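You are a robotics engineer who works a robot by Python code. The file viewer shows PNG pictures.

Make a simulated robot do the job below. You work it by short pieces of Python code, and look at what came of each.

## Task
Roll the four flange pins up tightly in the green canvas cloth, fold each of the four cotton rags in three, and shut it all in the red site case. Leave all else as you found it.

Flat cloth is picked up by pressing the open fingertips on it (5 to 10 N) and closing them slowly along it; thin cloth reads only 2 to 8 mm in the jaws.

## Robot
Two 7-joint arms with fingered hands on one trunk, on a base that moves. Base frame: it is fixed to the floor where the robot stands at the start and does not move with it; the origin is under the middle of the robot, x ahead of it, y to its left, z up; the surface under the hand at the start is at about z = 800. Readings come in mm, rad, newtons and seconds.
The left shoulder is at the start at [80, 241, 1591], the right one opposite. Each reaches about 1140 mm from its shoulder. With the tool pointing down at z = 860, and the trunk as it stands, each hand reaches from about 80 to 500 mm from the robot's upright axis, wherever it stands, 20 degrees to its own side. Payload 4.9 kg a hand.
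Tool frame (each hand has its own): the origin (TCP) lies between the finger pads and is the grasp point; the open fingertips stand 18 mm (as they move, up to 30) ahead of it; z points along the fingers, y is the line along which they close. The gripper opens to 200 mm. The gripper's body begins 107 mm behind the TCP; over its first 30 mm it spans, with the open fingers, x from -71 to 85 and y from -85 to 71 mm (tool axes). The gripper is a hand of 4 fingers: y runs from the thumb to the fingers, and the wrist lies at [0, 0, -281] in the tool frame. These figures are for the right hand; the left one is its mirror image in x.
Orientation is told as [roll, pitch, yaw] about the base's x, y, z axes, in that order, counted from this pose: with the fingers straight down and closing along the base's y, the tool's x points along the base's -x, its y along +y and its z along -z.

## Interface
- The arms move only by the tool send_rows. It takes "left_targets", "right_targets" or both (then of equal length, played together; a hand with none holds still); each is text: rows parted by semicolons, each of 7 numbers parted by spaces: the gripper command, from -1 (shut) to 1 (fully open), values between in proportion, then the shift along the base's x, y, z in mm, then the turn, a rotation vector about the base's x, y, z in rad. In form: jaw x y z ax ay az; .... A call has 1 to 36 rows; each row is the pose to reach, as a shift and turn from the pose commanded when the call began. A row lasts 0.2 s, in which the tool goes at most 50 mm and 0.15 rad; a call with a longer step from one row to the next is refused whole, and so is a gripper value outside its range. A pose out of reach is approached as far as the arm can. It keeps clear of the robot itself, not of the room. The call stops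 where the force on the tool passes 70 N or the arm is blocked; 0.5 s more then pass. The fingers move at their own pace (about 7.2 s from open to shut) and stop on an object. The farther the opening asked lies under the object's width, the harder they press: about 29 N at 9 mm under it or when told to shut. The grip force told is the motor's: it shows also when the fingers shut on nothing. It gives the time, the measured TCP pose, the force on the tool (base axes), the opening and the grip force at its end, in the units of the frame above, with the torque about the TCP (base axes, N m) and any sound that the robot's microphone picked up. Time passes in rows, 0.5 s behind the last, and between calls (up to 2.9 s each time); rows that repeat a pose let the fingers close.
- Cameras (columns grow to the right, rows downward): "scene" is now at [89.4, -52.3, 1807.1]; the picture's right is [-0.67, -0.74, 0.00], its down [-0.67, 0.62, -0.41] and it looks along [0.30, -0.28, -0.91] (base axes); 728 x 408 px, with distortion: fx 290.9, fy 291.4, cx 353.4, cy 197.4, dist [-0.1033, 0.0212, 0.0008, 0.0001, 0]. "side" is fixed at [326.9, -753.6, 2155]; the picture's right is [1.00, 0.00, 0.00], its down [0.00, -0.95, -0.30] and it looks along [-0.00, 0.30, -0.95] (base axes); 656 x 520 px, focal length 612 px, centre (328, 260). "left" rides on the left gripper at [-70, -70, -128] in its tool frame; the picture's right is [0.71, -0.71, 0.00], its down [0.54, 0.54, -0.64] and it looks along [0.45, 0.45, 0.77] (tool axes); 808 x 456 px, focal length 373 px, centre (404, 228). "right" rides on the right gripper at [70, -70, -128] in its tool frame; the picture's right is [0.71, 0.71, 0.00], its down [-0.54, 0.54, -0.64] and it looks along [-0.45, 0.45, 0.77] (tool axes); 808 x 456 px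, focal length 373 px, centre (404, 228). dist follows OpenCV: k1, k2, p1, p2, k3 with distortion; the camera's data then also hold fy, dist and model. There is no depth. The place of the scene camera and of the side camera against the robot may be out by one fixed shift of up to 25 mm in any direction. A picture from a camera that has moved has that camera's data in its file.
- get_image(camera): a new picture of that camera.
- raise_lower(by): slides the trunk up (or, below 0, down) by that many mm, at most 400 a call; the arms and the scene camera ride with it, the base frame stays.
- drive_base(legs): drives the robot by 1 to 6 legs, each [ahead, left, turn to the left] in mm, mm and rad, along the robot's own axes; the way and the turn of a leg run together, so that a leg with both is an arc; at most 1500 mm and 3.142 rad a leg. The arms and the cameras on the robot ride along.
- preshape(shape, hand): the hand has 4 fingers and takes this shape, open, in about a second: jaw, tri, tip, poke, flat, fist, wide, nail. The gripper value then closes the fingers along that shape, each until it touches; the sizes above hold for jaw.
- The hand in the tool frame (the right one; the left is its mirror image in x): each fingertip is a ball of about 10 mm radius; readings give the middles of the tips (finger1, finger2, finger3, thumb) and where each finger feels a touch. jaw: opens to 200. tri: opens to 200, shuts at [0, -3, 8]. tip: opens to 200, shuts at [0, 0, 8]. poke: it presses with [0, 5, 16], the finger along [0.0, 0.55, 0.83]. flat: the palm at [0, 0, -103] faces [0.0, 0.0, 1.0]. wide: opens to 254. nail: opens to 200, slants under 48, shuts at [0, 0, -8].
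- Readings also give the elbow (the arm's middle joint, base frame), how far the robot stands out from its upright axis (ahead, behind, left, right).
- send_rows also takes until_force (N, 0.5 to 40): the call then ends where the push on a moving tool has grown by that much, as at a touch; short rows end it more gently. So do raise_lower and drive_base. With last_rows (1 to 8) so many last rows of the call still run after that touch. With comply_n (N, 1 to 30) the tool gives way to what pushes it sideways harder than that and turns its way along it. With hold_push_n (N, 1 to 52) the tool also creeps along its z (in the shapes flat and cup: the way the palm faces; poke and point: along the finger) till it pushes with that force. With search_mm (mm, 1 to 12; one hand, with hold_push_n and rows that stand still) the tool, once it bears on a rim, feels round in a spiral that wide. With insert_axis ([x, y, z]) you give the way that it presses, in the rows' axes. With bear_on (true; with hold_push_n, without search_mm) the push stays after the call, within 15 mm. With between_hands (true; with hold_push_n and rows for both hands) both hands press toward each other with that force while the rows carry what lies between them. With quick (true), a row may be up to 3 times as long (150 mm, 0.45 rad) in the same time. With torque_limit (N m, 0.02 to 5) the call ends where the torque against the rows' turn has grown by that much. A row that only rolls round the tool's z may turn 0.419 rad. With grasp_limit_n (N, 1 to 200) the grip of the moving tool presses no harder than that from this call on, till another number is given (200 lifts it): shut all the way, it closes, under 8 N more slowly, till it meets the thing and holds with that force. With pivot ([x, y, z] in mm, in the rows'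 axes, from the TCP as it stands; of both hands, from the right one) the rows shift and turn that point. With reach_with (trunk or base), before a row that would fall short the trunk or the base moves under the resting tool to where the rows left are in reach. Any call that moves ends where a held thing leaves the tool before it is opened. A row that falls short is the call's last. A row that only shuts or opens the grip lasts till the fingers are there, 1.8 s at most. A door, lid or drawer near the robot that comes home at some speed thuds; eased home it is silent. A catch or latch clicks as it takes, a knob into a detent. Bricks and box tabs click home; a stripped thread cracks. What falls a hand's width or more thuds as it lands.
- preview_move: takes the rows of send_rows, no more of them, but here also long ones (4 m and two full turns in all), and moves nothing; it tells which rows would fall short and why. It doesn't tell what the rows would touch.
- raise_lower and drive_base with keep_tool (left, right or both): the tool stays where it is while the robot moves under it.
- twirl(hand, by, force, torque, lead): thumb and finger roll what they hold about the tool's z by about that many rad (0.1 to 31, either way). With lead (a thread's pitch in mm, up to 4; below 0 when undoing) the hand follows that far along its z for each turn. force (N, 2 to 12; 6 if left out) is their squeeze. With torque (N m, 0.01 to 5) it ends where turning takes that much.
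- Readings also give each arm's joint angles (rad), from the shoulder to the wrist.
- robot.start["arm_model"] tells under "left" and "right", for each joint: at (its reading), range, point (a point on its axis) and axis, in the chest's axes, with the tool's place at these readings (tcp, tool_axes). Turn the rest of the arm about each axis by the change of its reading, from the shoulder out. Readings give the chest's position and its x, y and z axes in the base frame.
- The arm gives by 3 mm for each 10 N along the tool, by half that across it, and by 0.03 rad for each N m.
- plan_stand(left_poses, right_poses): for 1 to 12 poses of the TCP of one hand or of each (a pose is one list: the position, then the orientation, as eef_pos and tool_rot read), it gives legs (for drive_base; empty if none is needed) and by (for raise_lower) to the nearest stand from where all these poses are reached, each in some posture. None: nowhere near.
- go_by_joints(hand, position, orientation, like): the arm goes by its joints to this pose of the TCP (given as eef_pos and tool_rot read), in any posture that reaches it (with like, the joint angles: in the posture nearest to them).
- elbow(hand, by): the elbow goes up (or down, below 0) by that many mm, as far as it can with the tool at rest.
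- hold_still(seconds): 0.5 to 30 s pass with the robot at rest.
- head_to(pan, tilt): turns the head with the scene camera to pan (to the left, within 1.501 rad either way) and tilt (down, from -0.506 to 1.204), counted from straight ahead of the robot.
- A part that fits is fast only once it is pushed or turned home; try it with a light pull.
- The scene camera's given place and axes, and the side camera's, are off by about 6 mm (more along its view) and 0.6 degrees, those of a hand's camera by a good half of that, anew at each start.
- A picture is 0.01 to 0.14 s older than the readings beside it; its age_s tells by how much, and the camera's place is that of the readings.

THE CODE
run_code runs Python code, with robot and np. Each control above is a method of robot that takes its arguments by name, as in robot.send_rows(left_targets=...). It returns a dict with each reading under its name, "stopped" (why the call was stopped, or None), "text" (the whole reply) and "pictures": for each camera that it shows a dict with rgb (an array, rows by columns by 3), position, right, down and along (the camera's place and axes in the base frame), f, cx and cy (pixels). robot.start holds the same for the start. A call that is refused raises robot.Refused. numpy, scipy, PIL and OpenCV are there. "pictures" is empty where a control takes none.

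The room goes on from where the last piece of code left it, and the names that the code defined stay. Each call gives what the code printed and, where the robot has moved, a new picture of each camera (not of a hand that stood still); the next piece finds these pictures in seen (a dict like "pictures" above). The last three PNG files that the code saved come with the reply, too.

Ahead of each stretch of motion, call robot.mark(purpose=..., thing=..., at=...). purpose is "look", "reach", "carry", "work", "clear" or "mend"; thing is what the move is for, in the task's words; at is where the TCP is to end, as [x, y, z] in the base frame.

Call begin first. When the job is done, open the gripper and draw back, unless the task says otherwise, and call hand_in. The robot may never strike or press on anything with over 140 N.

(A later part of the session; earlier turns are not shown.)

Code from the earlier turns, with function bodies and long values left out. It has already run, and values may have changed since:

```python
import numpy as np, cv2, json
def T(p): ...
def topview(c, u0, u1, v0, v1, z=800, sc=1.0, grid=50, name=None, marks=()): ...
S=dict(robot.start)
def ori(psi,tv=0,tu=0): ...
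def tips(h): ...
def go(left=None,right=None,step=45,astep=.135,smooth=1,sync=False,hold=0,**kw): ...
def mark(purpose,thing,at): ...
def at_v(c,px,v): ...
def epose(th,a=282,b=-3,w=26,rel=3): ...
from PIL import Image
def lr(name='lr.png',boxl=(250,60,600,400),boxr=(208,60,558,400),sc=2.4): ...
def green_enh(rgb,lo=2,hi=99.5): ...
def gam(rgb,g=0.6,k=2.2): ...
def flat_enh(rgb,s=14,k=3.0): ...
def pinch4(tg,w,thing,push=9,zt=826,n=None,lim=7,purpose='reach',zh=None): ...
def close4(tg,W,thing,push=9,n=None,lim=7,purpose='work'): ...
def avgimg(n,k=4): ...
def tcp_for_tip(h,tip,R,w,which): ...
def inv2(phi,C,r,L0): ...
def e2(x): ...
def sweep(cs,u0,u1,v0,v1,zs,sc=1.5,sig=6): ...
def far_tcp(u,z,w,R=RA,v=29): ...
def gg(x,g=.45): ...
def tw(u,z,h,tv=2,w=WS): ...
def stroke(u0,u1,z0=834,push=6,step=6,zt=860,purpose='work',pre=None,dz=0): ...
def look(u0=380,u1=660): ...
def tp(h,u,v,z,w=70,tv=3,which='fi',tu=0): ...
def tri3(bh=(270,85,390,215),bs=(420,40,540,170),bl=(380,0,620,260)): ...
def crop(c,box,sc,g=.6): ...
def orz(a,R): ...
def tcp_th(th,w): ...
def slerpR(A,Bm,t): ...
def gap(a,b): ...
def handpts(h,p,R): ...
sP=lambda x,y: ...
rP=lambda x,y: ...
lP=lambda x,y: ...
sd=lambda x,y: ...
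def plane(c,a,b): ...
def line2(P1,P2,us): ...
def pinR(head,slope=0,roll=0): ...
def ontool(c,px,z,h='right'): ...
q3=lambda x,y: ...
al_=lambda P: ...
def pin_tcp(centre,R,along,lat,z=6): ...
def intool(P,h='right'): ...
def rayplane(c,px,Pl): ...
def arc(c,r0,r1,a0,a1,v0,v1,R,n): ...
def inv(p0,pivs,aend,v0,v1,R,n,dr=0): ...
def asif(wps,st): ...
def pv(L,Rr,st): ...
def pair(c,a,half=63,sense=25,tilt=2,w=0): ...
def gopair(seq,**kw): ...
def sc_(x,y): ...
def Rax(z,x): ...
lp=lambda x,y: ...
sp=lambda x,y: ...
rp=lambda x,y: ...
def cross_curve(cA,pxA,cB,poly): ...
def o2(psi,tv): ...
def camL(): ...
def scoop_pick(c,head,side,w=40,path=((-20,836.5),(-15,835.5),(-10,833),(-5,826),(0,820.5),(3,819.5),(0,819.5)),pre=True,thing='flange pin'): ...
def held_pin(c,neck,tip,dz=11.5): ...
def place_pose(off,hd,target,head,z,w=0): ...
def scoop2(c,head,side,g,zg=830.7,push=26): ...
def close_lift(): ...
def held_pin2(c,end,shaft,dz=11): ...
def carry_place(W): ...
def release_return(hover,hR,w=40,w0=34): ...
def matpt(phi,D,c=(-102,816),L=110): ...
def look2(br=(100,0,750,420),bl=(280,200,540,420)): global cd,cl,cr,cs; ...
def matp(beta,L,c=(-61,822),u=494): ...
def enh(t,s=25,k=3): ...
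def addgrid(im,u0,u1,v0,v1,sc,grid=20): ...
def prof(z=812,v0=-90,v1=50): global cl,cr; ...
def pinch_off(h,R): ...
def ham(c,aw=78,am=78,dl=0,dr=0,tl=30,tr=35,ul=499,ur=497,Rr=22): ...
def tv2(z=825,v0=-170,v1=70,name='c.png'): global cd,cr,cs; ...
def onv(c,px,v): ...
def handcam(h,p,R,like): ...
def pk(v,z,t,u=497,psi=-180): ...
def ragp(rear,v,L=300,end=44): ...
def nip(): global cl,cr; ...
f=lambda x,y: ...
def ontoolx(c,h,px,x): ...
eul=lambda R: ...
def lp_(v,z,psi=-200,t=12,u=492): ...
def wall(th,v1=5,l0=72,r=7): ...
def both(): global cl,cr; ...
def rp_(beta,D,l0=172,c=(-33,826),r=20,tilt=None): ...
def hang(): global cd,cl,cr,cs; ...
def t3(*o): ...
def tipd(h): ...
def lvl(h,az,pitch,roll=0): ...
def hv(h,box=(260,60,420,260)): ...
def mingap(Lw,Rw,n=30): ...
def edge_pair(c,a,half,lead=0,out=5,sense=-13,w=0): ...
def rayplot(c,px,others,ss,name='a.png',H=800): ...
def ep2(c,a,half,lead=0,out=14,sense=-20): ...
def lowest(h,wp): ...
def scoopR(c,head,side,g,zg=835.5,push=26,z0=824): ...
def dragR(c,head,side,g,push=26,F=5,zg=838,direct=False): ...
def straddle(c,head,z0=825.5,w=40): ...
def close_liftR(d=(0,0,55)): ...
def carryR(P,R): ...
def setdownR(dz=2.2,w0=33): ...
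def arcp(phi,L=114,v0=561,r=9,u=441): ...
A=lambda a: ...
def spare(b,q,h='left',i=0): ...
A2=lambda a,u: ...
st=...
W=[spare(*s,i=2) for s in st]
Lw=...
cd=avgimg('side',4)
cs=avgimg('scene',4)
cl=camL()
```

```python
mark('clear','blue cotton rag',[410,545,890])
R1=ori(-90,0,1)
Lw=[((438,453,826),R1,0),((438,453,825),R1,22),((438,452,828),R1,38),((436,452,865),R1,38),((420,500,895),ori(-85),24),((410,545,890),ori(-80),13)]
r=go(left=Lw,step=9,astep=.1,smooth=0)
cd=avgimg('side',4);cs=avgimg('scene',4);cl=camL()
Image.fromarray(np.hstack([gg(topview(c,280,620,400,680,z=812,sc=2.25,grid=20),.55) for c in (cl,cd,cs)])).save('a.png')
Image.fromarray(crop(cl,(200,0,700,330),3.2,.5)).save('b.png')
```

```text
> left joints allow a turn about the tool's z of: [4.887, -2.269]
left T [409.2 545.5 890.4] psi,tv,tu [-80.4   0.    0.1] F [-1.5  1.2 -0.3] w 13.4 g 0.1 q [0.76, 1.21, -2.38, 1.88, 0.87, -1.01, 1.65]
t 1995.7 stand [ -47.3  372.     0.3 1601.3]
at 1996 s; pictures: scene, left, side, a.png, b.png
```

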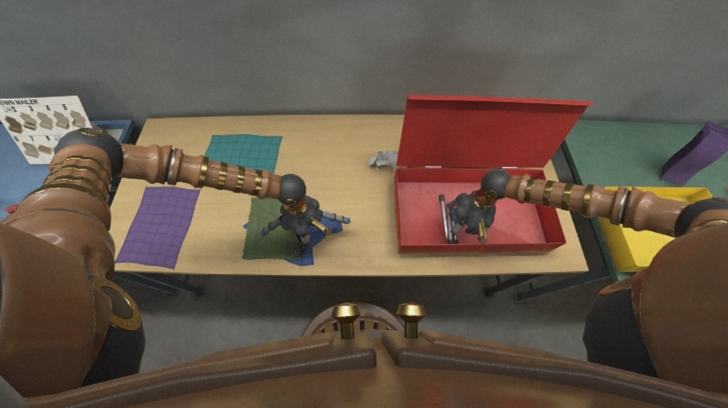

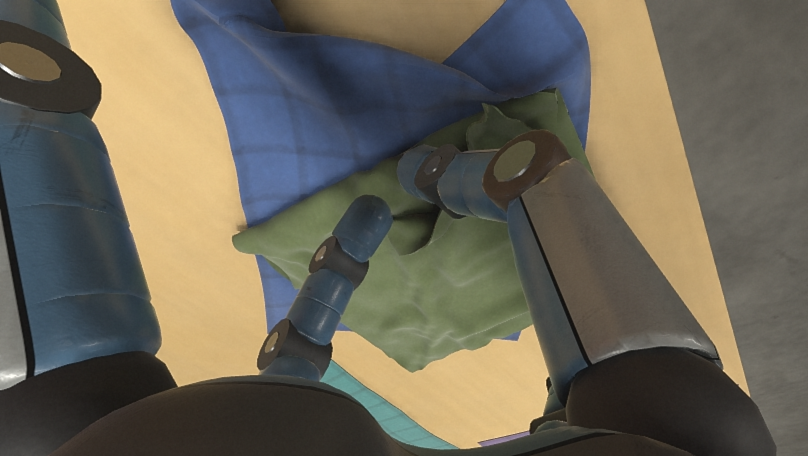

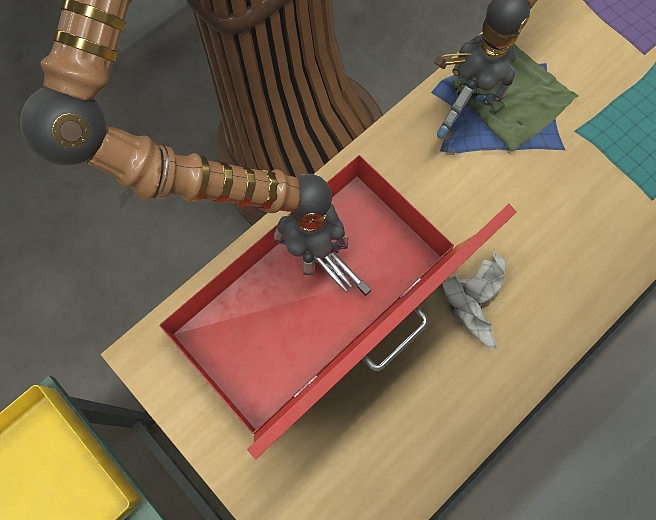

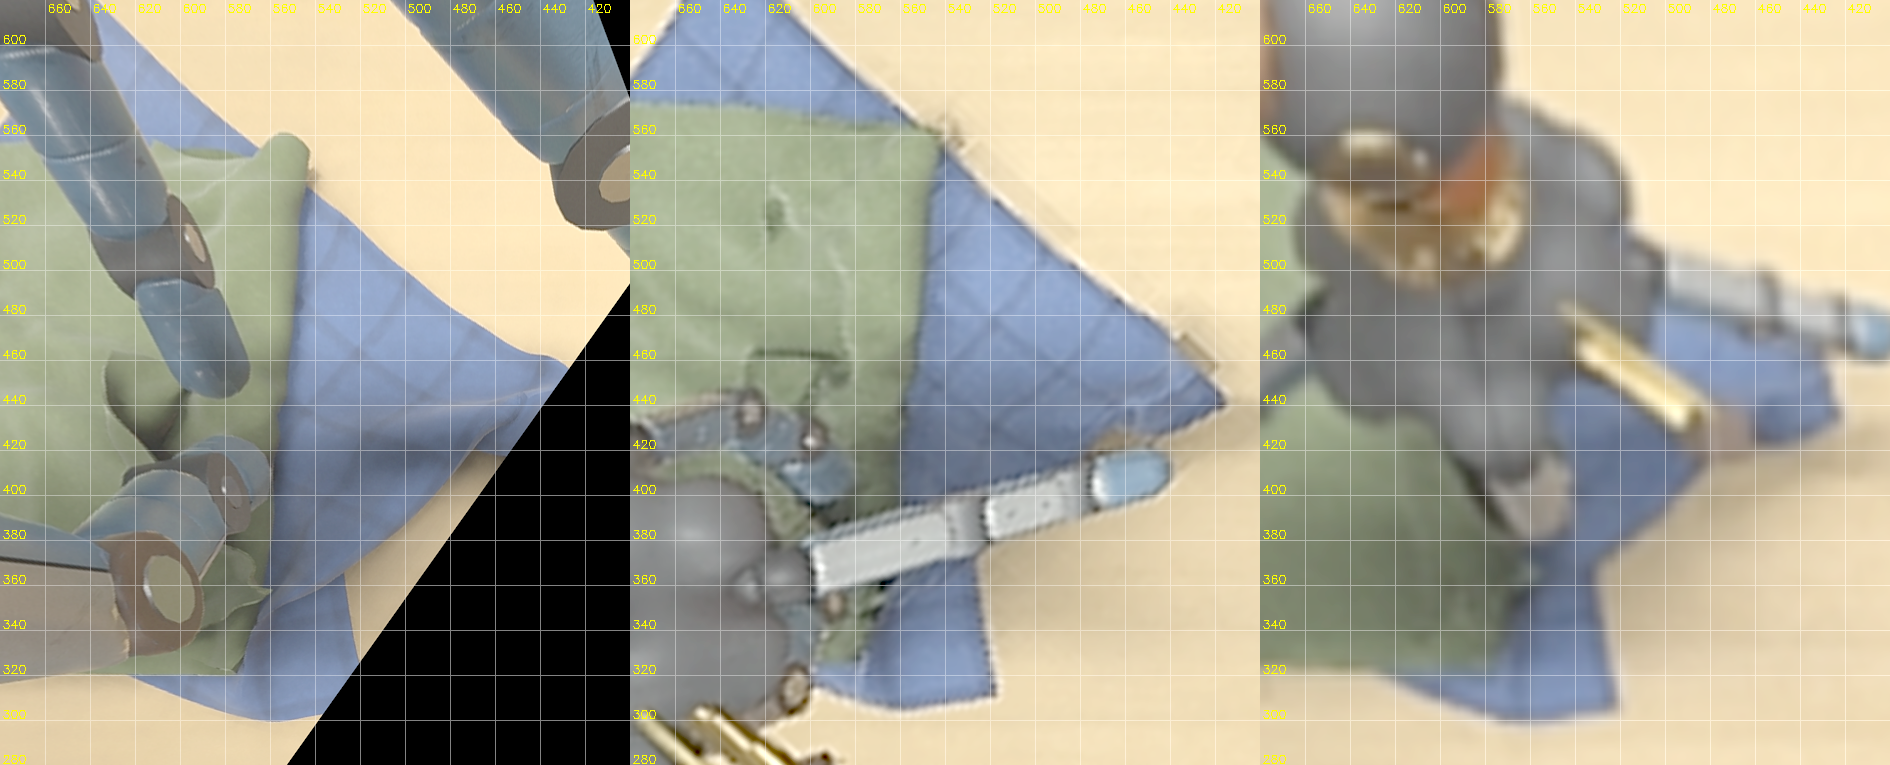

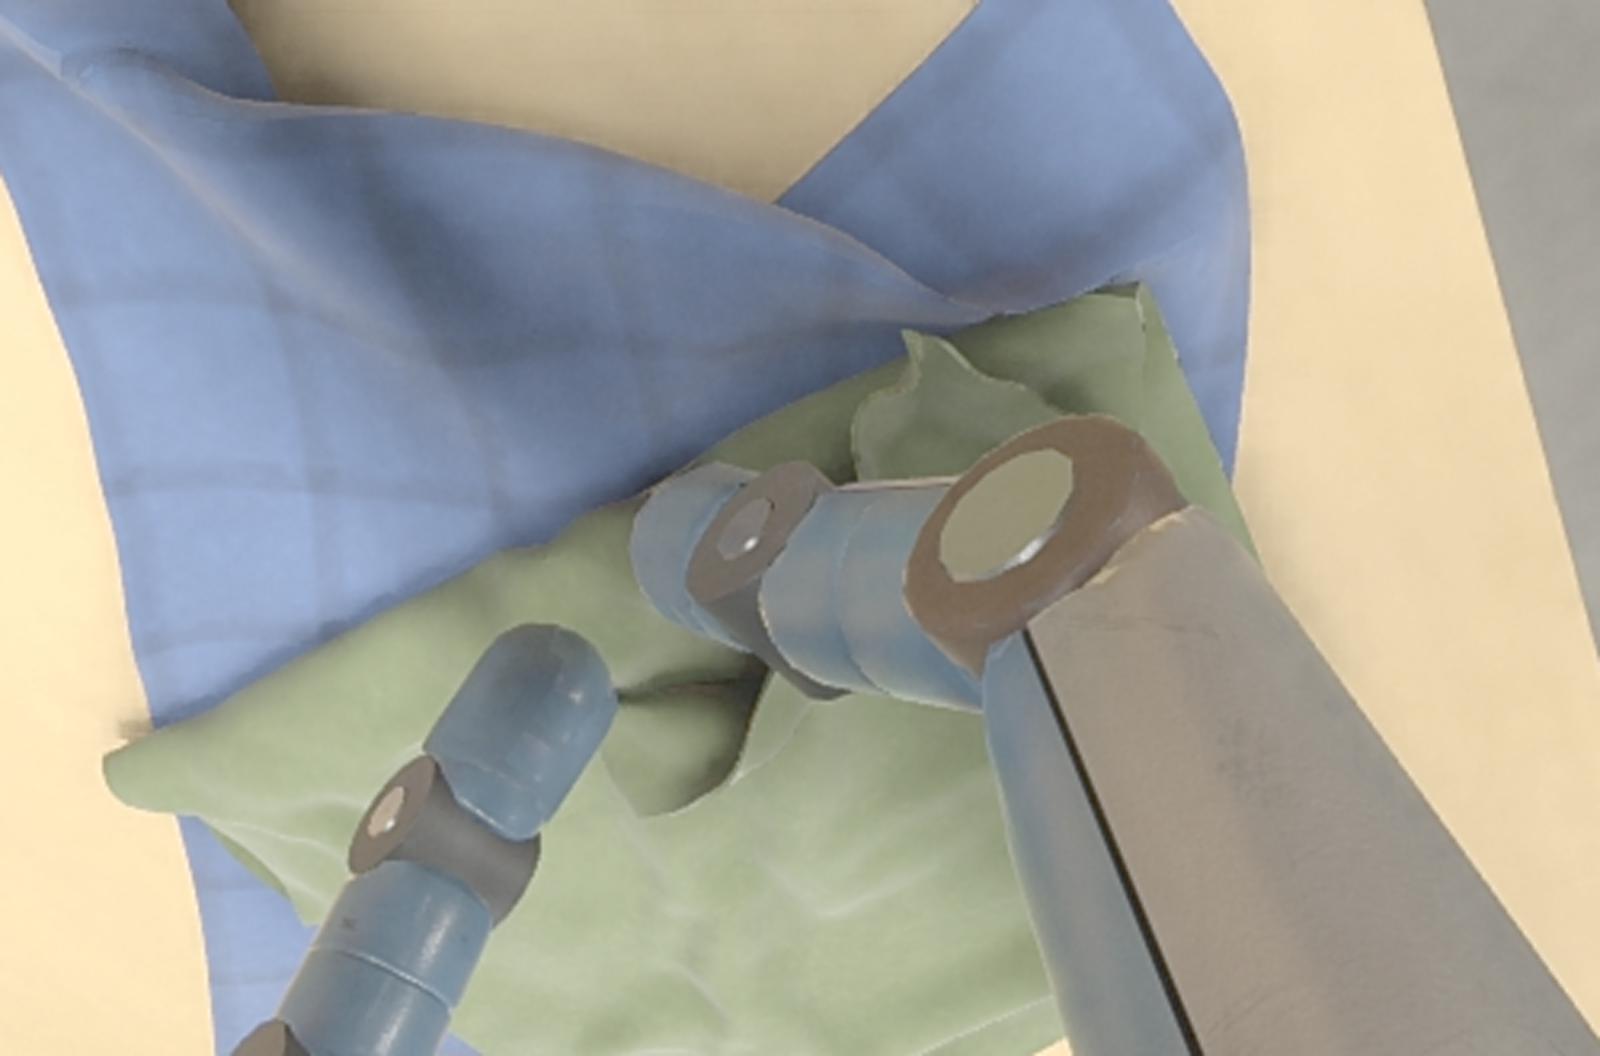

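```python
Rb=ori(-74)
mark('work','green canvas cloth',[358,668,826])
Lw=[((392,550,862),Rb,38),((391,552,843),Rb,38),((384,577,840),Rb,38),((379,596,831),Rb,38),((373,616,826.5),Rb,38),((358,668,825.5),Rb,38),((356,680,860),Rb,38),((370,720,930),ori(-100,0,-6),38),((380,860,975),ori(-130,0,-8),40)]
r=go(left=Lw[:7],step=8,smooth=0,quiet=True)
cl=camL();Image.fromarray(crop(cl,(100,0,600,330),3.2,.5)).save('b.png')
cd=avgimg('side',4);cs=avgimg('scene',4)
Image.fromarray(np.hstack([gg(topview(c,280,620,460,720,z=810,sc=2.4,grid=20),.55) for c in (cl,cd,cs)])).save('a.png')
```

```text
at 2002 s; pictures: scene, left, side, b.png, a.png
```

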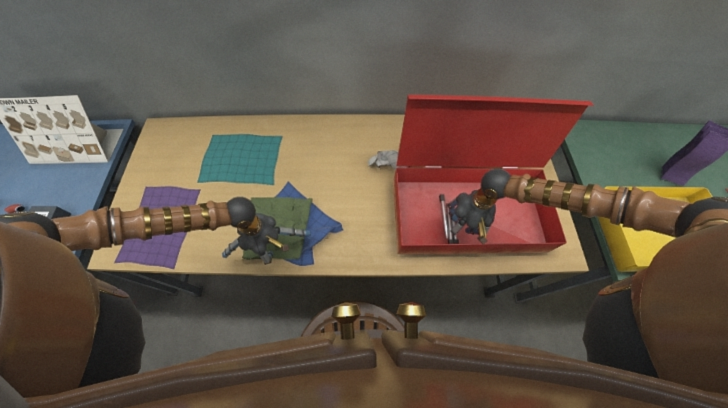

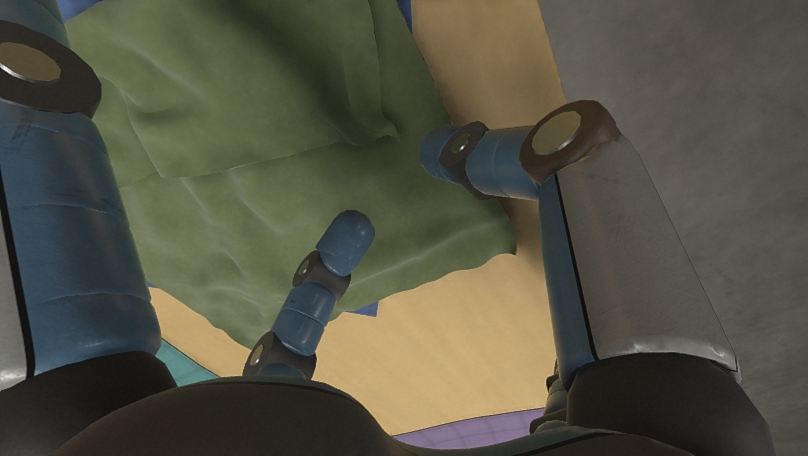

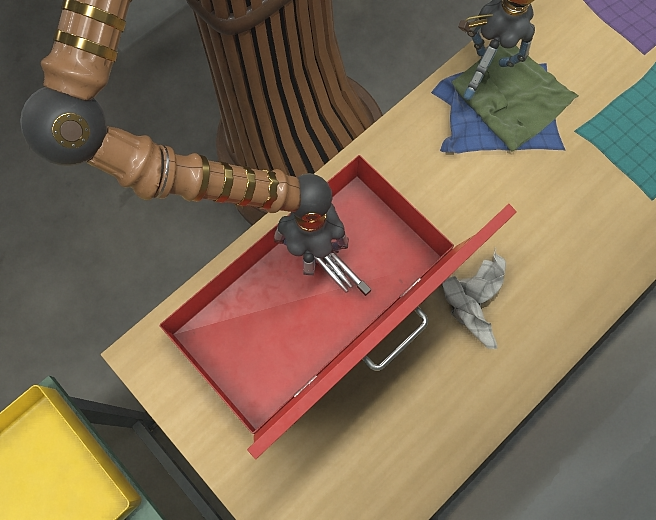

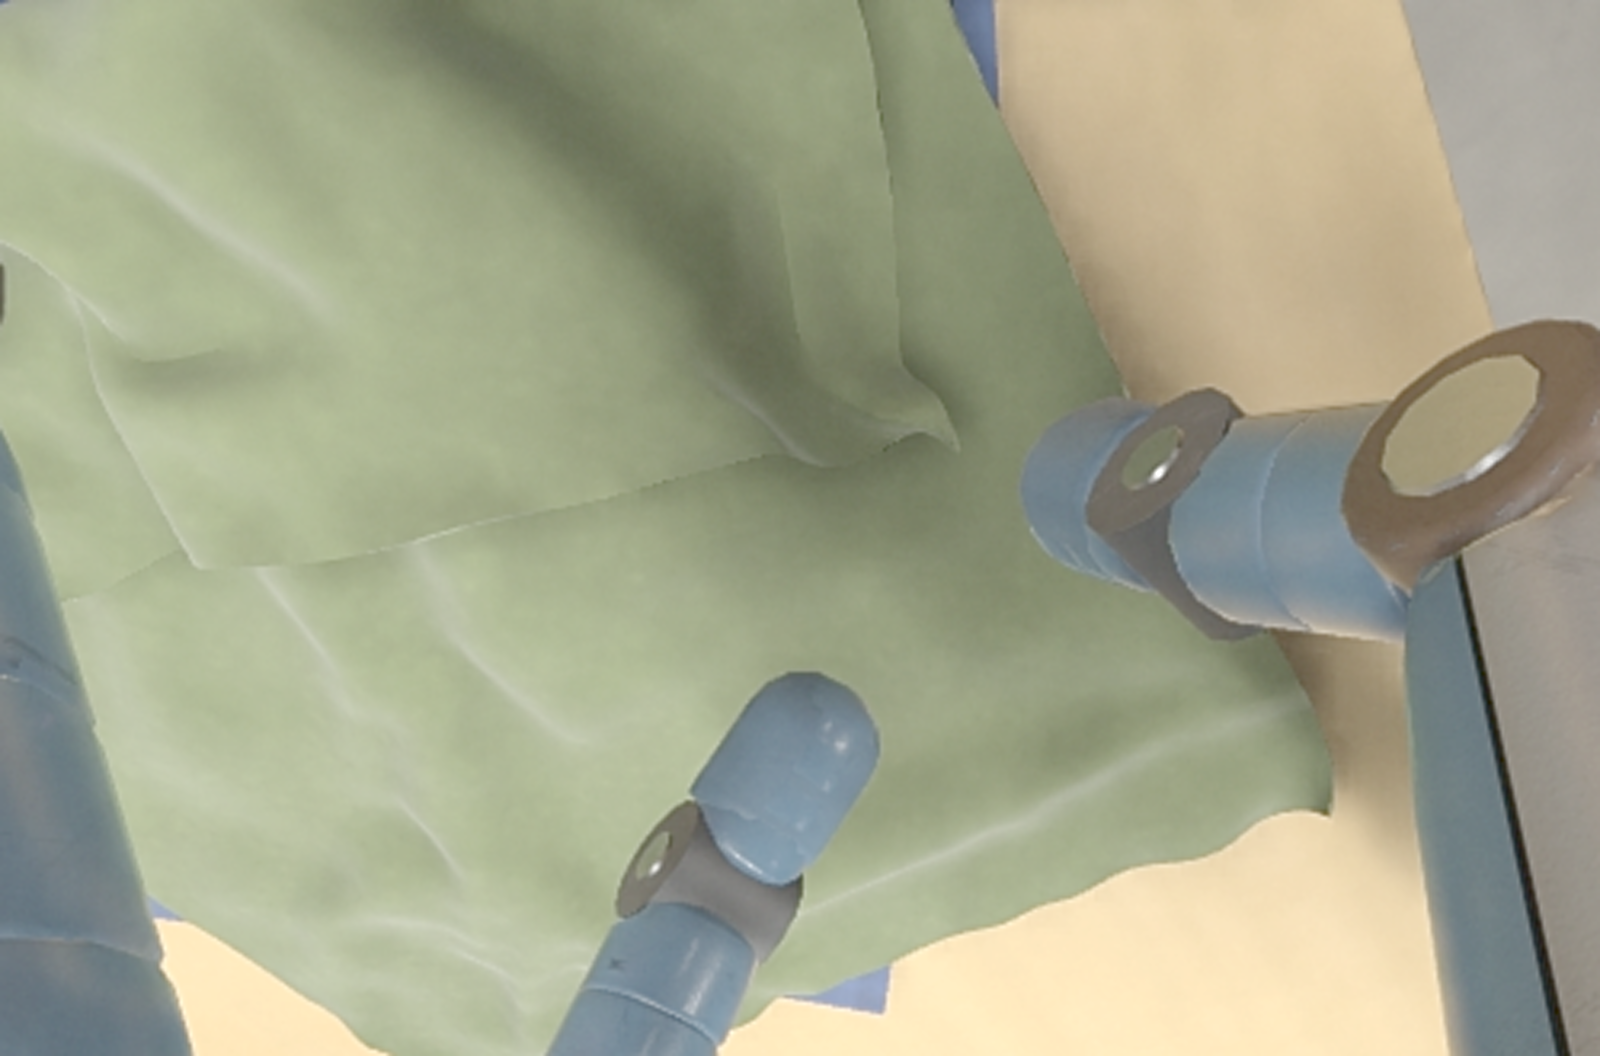

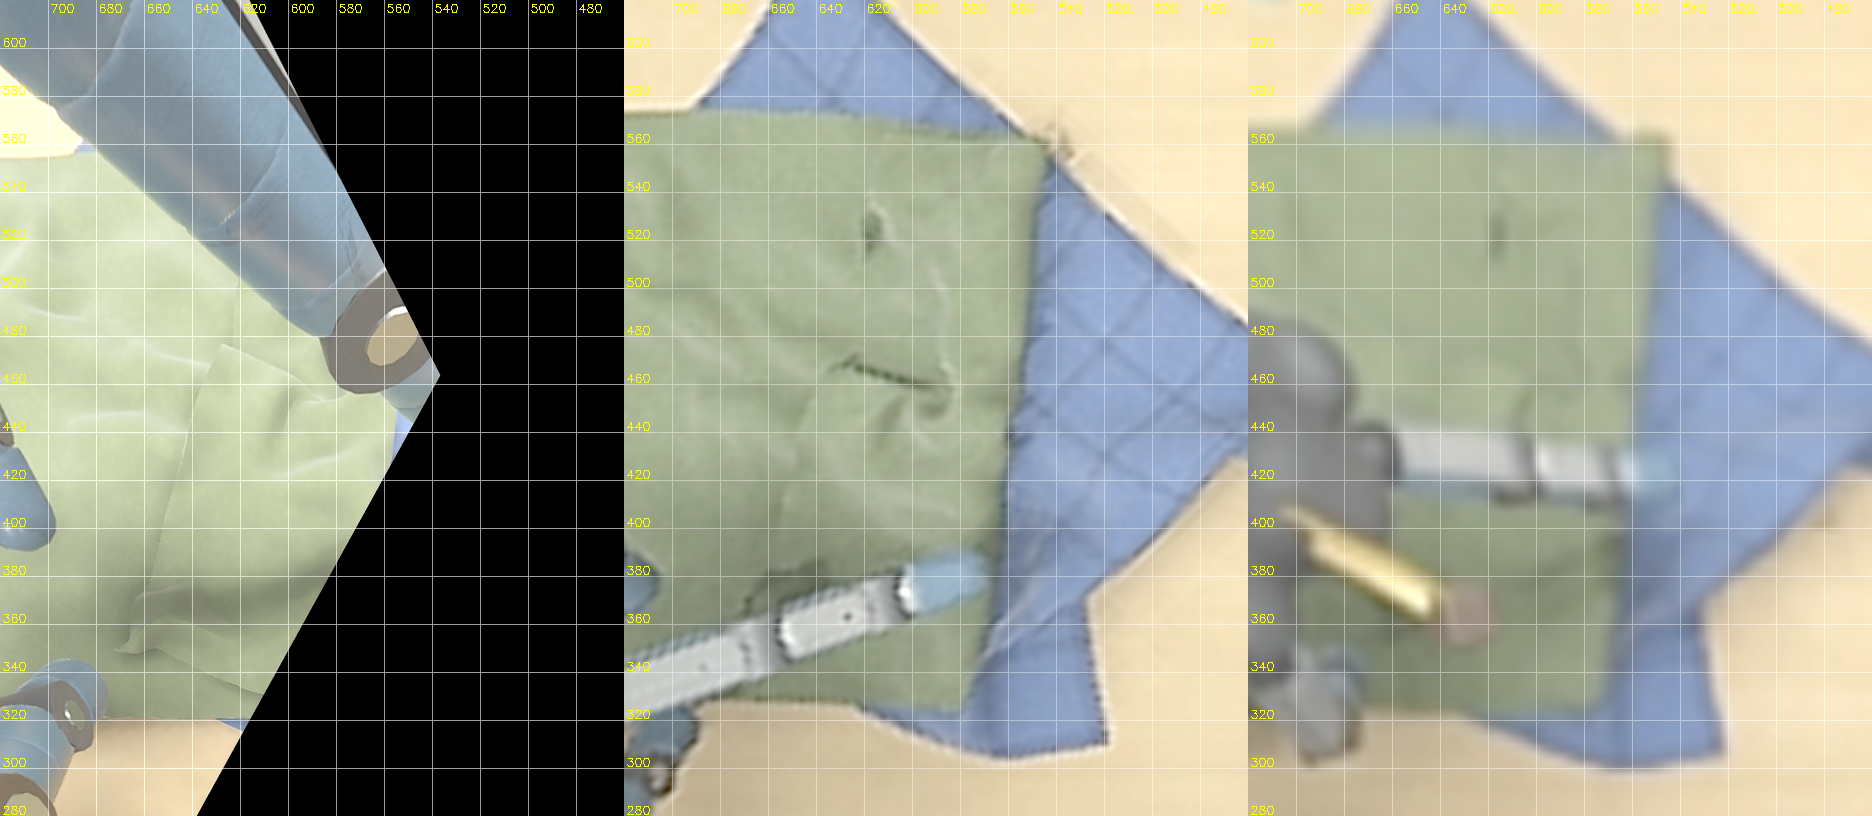

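```python
Rb=ori(-88)
mark('work','flange pin',[405,573,826])
Lw=[((395,635,845),Rb,38),((405,612,827.5),Rb,38),((405,572,826.5),Rb,38),((405,572,826.5),Rb,38),((405,582,835),Rb,38),((405,600,870),Rb,38)]
r=go(left=Lw,step=7,smooth=0,quiet=True)
mark('clear','flange pin',[440,900,960])
r=go(left=[((415,680,935),ori(-100,0,-4),40),((440,900,960),ori(-150,0,-8),42)],step=32)
cl=camL();cd=avgimg('side',4);cs=avgimg('scene',4)
Image.fromarray(np.hstack([gg(topview(c,280,660,400,830,z=808,sc=2.2,grid=20),.55) for c in (cd,cs)])).save('a.png')
```

```text
> left joints allow a turn about the tool's z of: [2.269, -4.363]
left T [440.1 899.3 959.2] psi,tv,tu [-150.1   -0.2   -8.2] F [-0.5  1.2 -0.8] w 41.4 g 0.1 q [1.42, 1.4, -2.26, 1.69, 1.42, -0.87, -0.72]
t 2011.1 stand [ -47.3  372.     0.3 1600.4]
at 2011 s; pictures: scene, left, side, a.png
```

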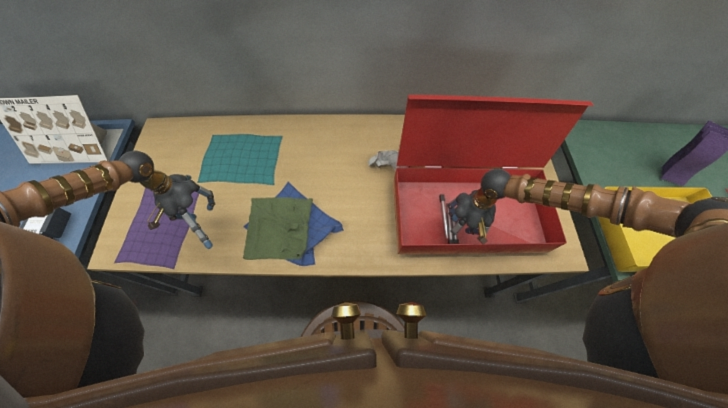

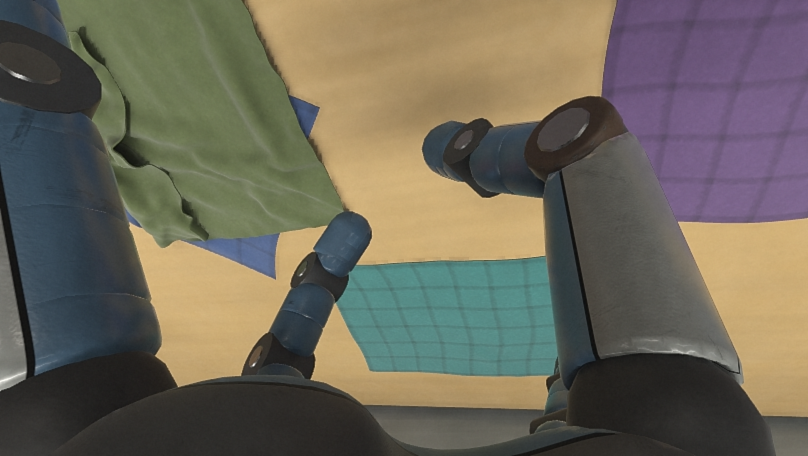

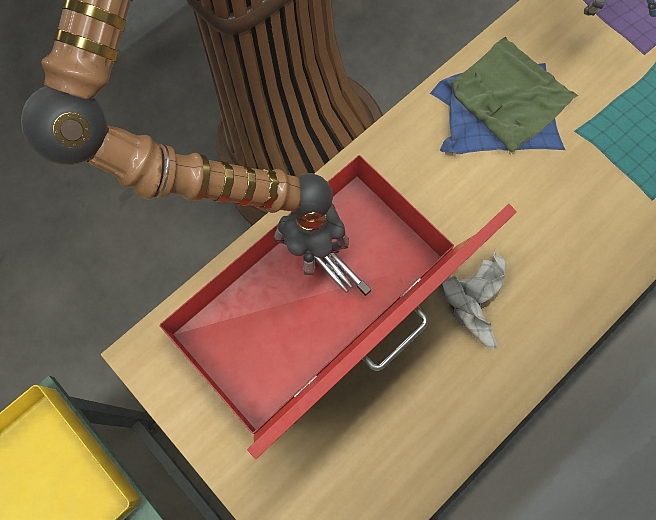

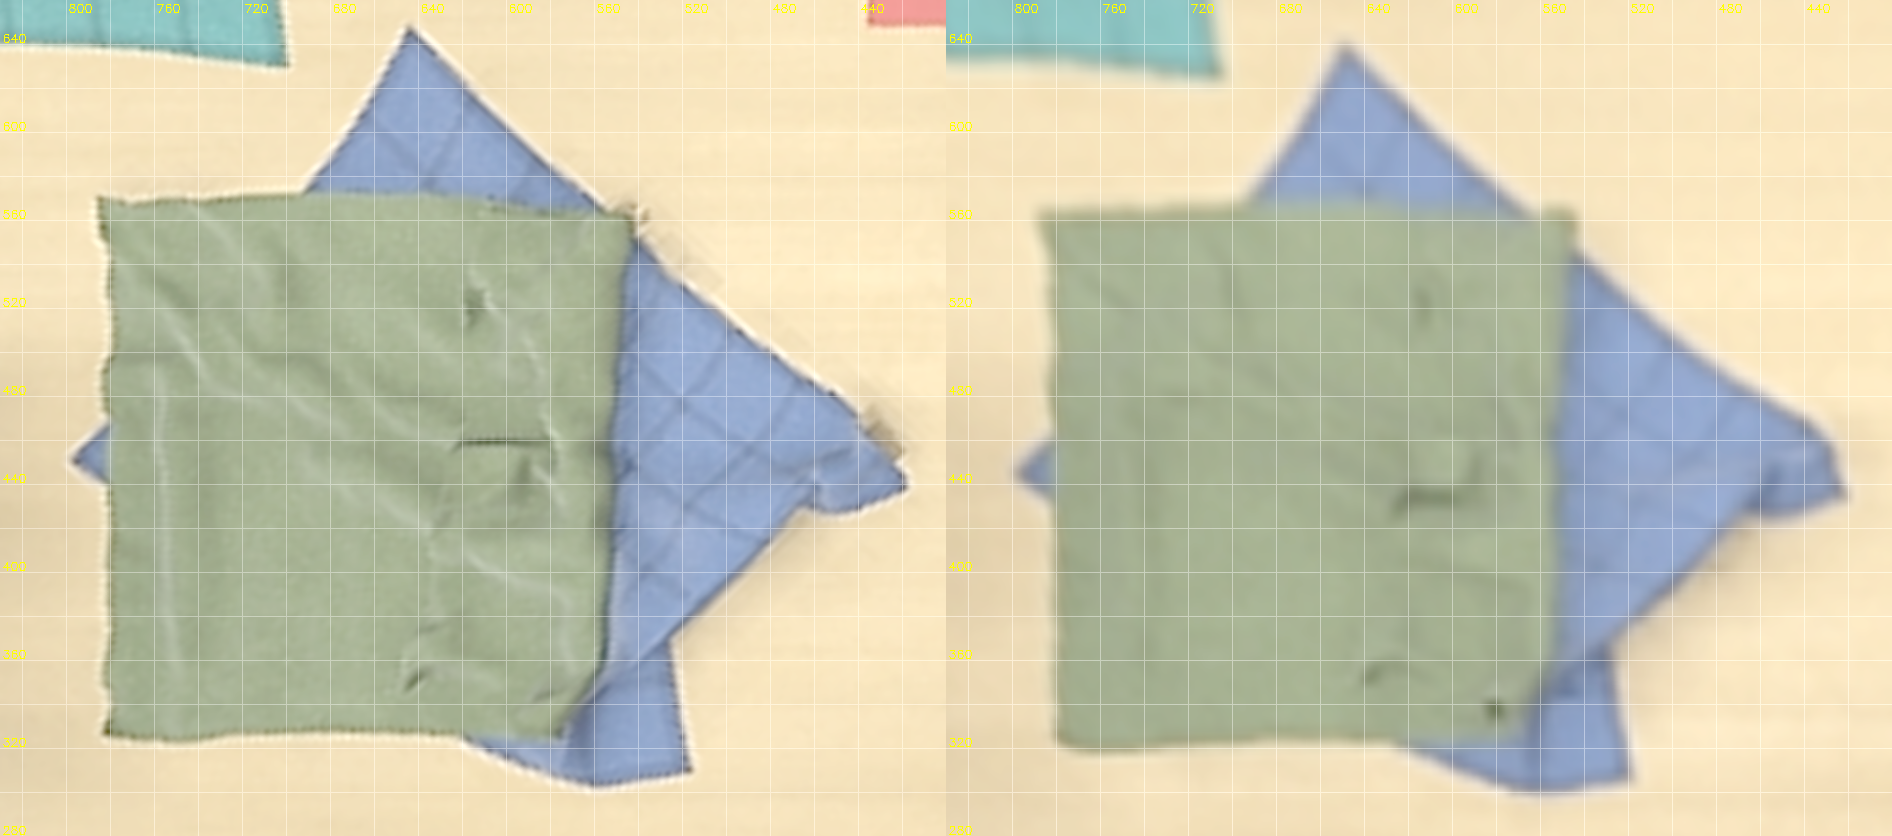

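```python
cr=dragR((435,5.4),-2.9,-1,8.7,push=30,F=5,zg=839)
```

```text
seat [434.3  -7.5 838.8] [-0.7  2.5  5.9]
end [433.1 -38.4 838.2] [ 0.1  1.1 -0.1]
[433.7 -31.1 840.8] [-0.1 -0.4 -1. ]
at 2017 s; pictures: scene, right, side, a.png
```

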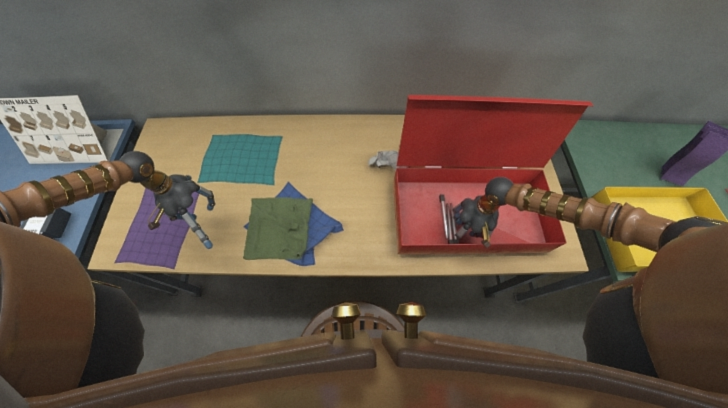

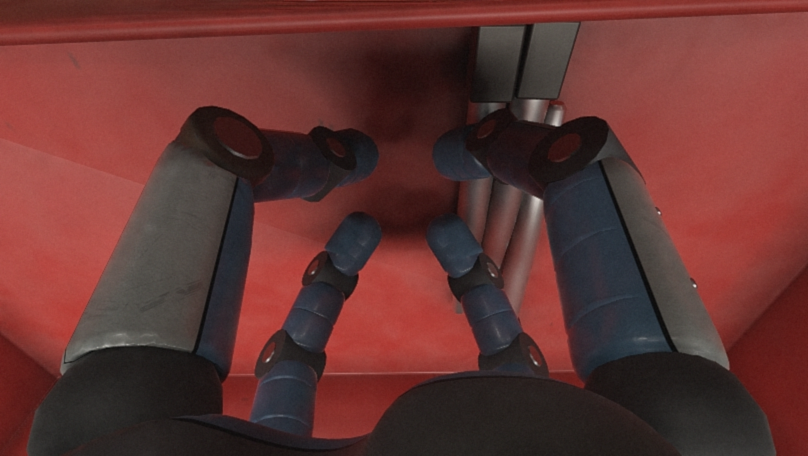

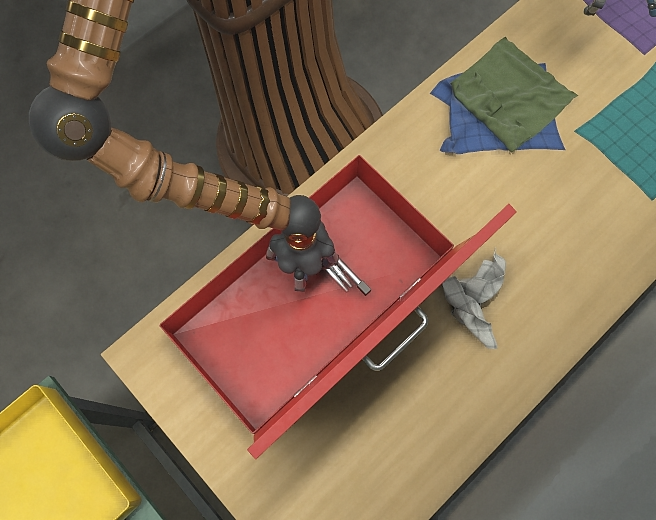

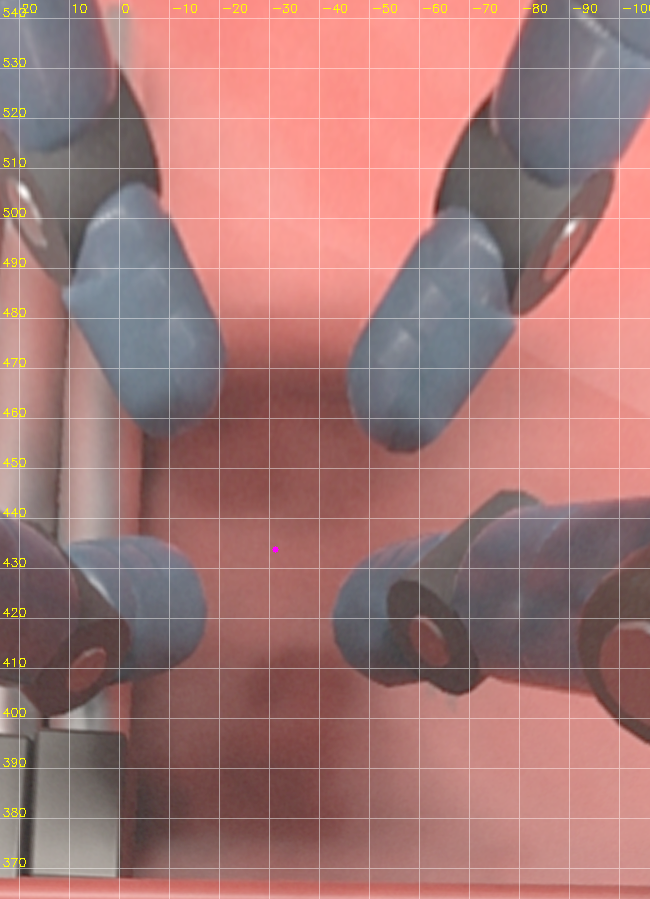

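```python
def swingR(piv,rad,a0,a1,side,z0,z1=825.5,n=7):
    "near ball on side (+1: +v side) follows an arc about piv"
    W=[]
    for k in range(n+1):
        a=np.radians(a0+(a1-a0)*k/n);e=np.array([np.cos(a),np.sin(a)]);m=np.array([-e[1],e[0]])
        W.append((np.array(piv)+e*rad,e,m,np.degrees(a)))
    return W
piv=np.array([376,9.3]);W=[]
for a,z,off in [(-3,846,7.3),(-3,833,7.3),(-5,832,8),(-7,830,10),(-10,827.5,12),(-14,826,14),(-22,825.7,14),(-30,825.7,14),(-30,828,21),(-30,842,21)]:
    e=np.array([np.cos(np.radians(a)),np.sin(np.radians(a))]);m=np.array([-e[1],e[0]])
    W.append((np.r_[piv+e*(154+21.2)+m*(off-21.2),z],ori(-45+a),40))
print([w[0].round(1).tolist() for w in W])
mark('reach','flange pin',W[1][0])
r=go(right=[((490,-22,850),ori(-48),40)]+W[:2],step=14,quiet=True);print(T(S['right_force']),tips('right'))
mark('work','flange pin',W[-2][0])
r=go(right=W[2:],step=6,astep=.06,smooth=0)
cr=avgimg('right',3);cd=avgimg('side',3)
Image.fromarray(np.hstack([gg(topview(c,350,600,-110,60,z=813,sc=3.8,grid=10),.55) for c in (cr,cd)])).save('a.png')
```

```text
[[550.2, -13.8, 846.0], [550.2, -13.8, 833.0], [549.4, -19.1, 832.0], [548.5, -23.2, 830.0], [546.9, -30.2, 827.5], [544.3, -40.1, 826.0], [535.7, -63.0, 825.7], [524.1, -84.5, 825.7], [527.6, -78.5, 828.0], [527.6, -78.5, 842.0]]
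[0.2 1.6 1.3] [[530.8   7.9 825.7]
 [571.6   7.1 825.8]
 [569.  -35.2 824.9]
 [528.2 -33.1 824.7]]
  > right joints allow a turn about the tool's z of: [3.316, -3.316]
right T [528.1 -78.3 841.2] psi,tv,tu [-75.    0.1  -0.2] F [-0.4  0.9 -1.7] w 40.5 g 0.0 q [1.18, 1.07, -2.13, 1.38, 1.08, -0.99, 0.24]
t 2024.1 stand [ -47.3  372.     0.3 1600.4]
at 2024 s; pictures: scene, right, side, a.png
```

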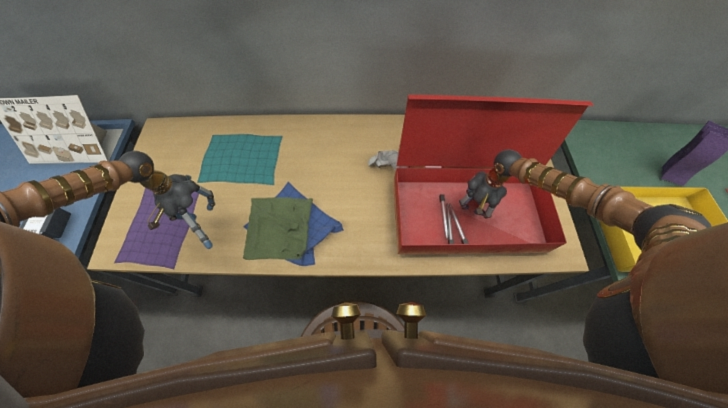

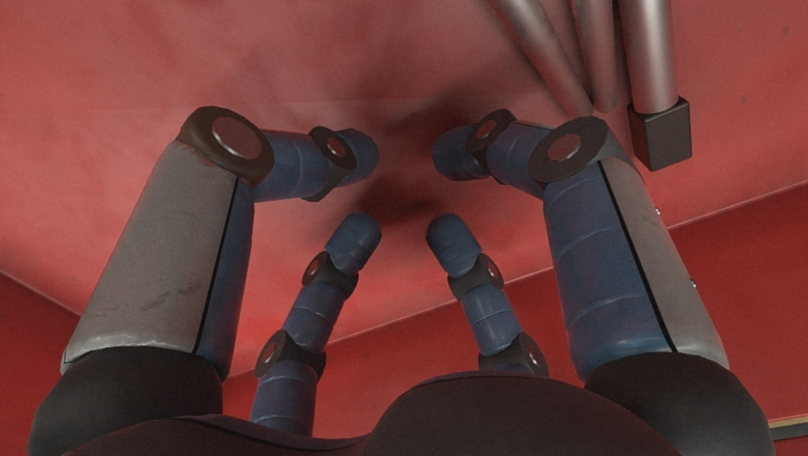

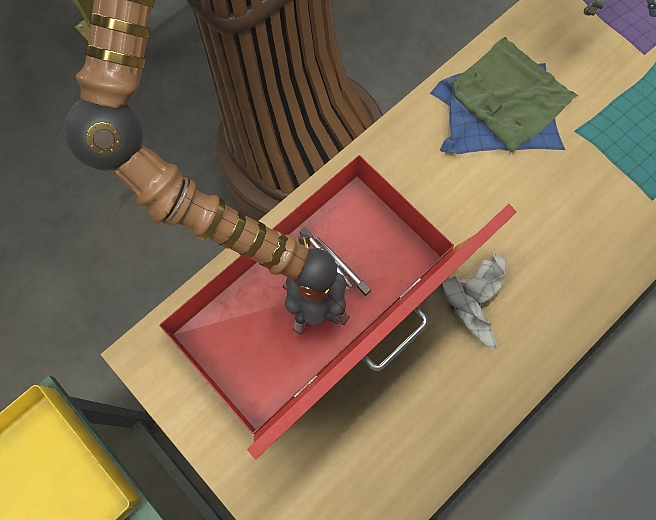

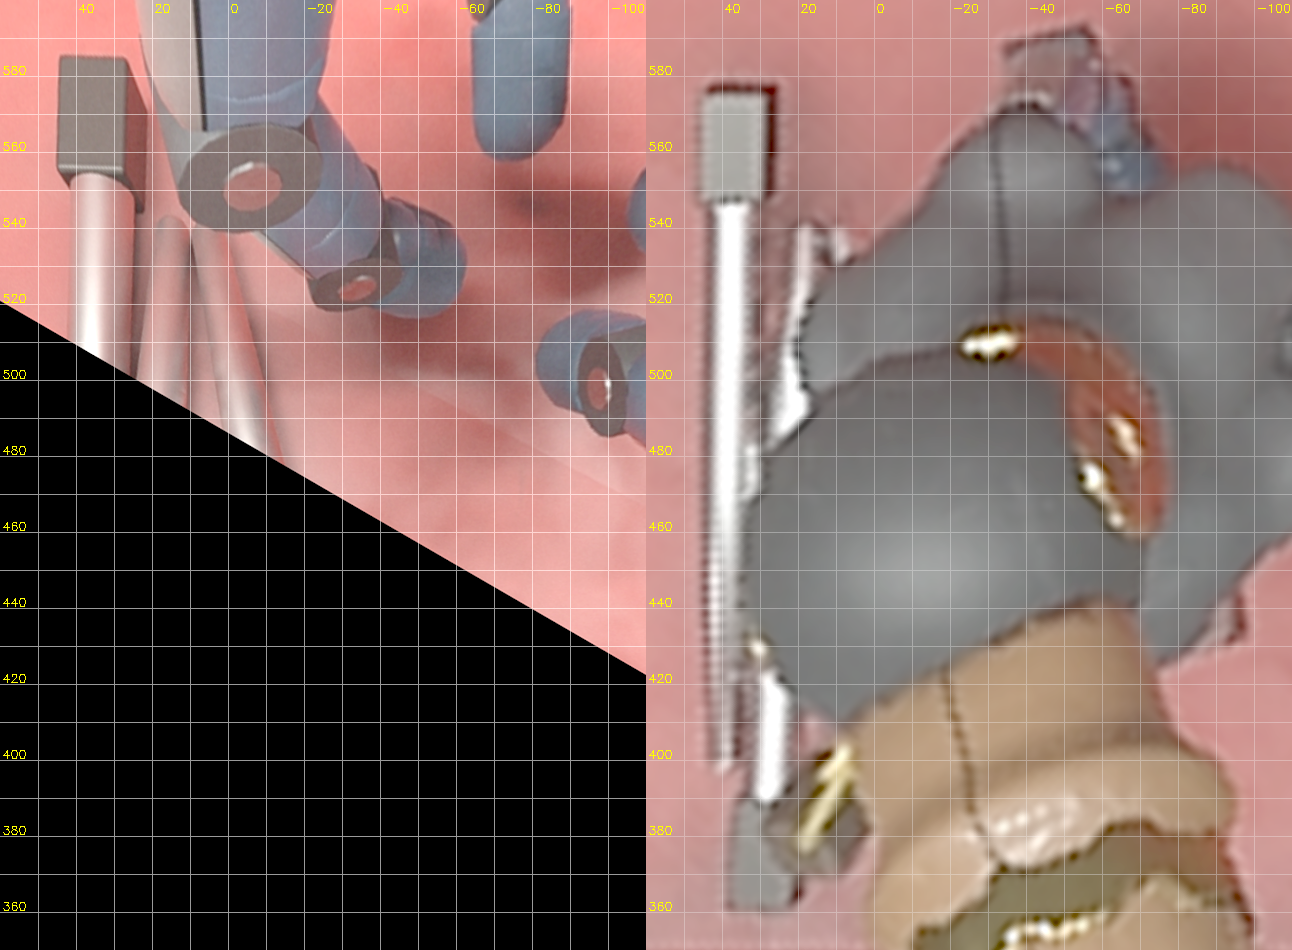

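```python
mark('reach','flange pin',[434,-21,848])
r=go(right=[((490,-50,856),ori(-55),40),((434,-21,848),ori(-32),40)],step=18,astep=.12,quiet=True)
cr=avgimg('right',3)
Image.fromarray(gg(topview(cr,350,560,-80,60,z=813,sc=5,grid=10,marks=tips('right')[:,:2]),.55)).save('a.png')
```

```text
at 2026 s; pictures: scene, right, side, a.png
```

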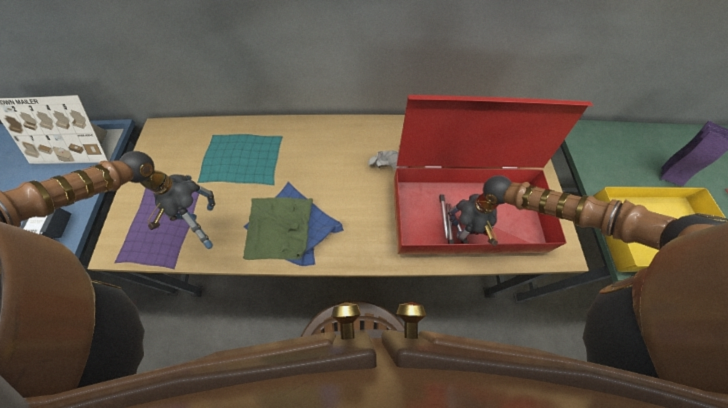

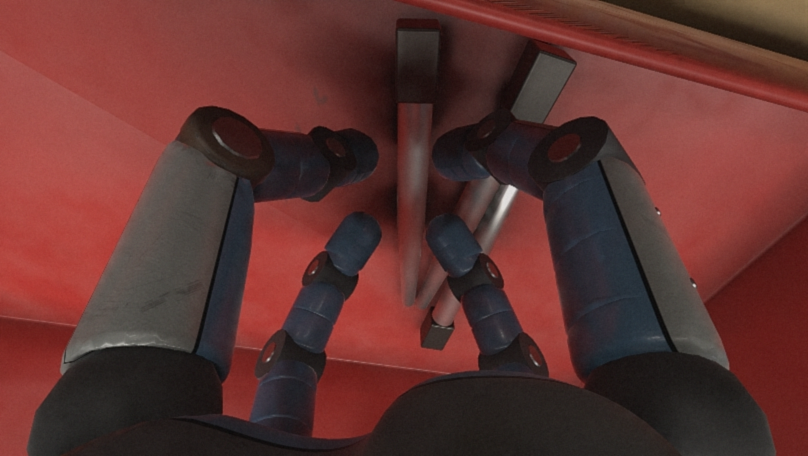

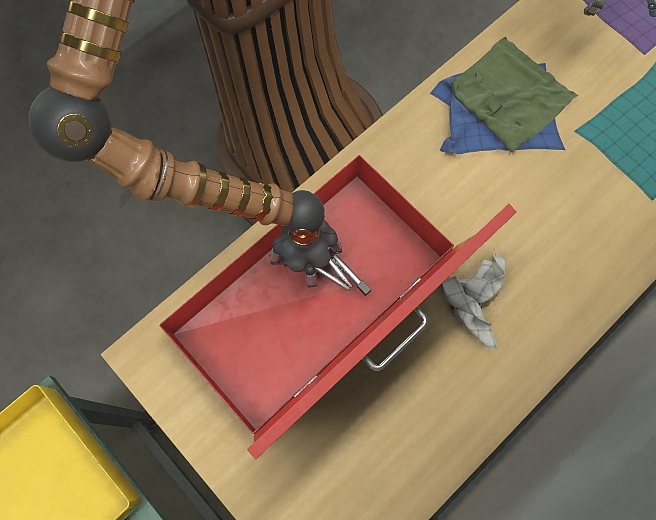

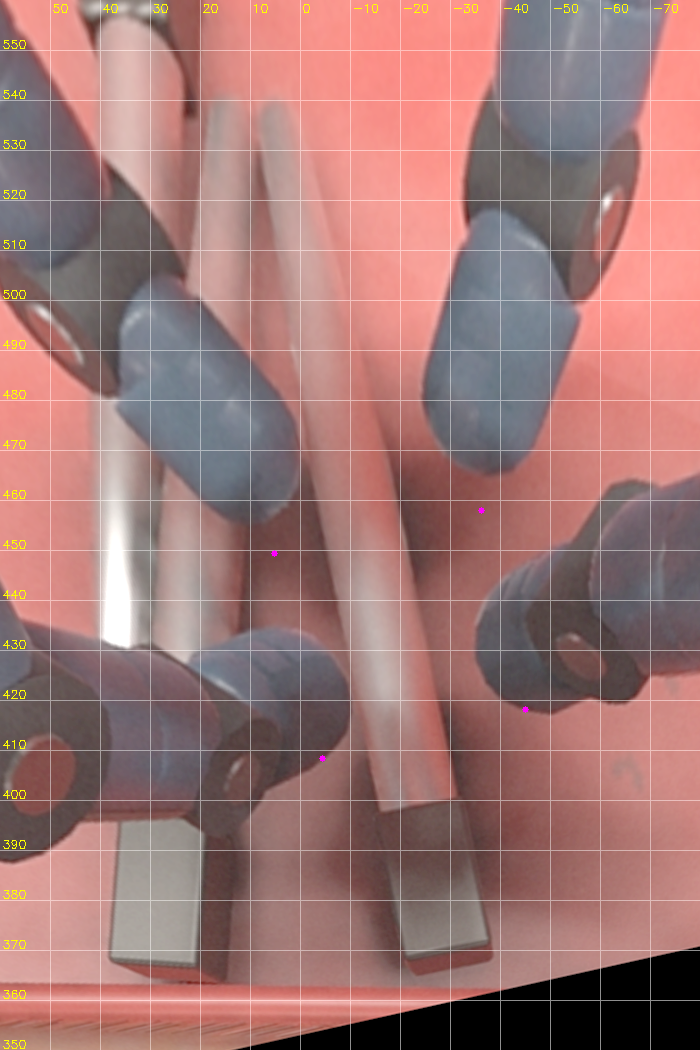

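```python
straddle((430,-22.3),12)
if T(S['right_force'])[2]<10: cr=close_liftR((18,5,60))
```

```text
[429.6 -22.1 825.7] [-0.4  0.1 -0.3]
closed [429.5 -21.9 824.1]
  > left_mean force: [0.28, 0.44, -0.13]
  > right_mean force: [-0.28, -0.23, -3.23]
  > right_touch: [[16.9, -1.4, 7.9], [-1.8, 16.7, 11.7], [-7.3, 0.9, 7.7], [3.4, -8.7, 9.5]]
  > right joints allow a turn about the tool's z of: [3.84, -3.142]
right T [448.1 -17.6 881.8] psi,tv,tu [-32.9  -0.3   0.4] F [ 0.1 -0.2 -2.9] w 18.7 g 19.7 q [1.26, 1.18, -2.29, 1.74, 0.96, -1.0, -0.18]
t 2033.3 stand [ -47.3  372.     0.3 1601.4]
[[432.4  -2.8 875.8]
 [456.6   2.2 877.3]
 [456.5 -24.9 875.5]
 [440.7 -28.5 874.6]]
at 2033 s; pictures: scene, right, side, a.png
```

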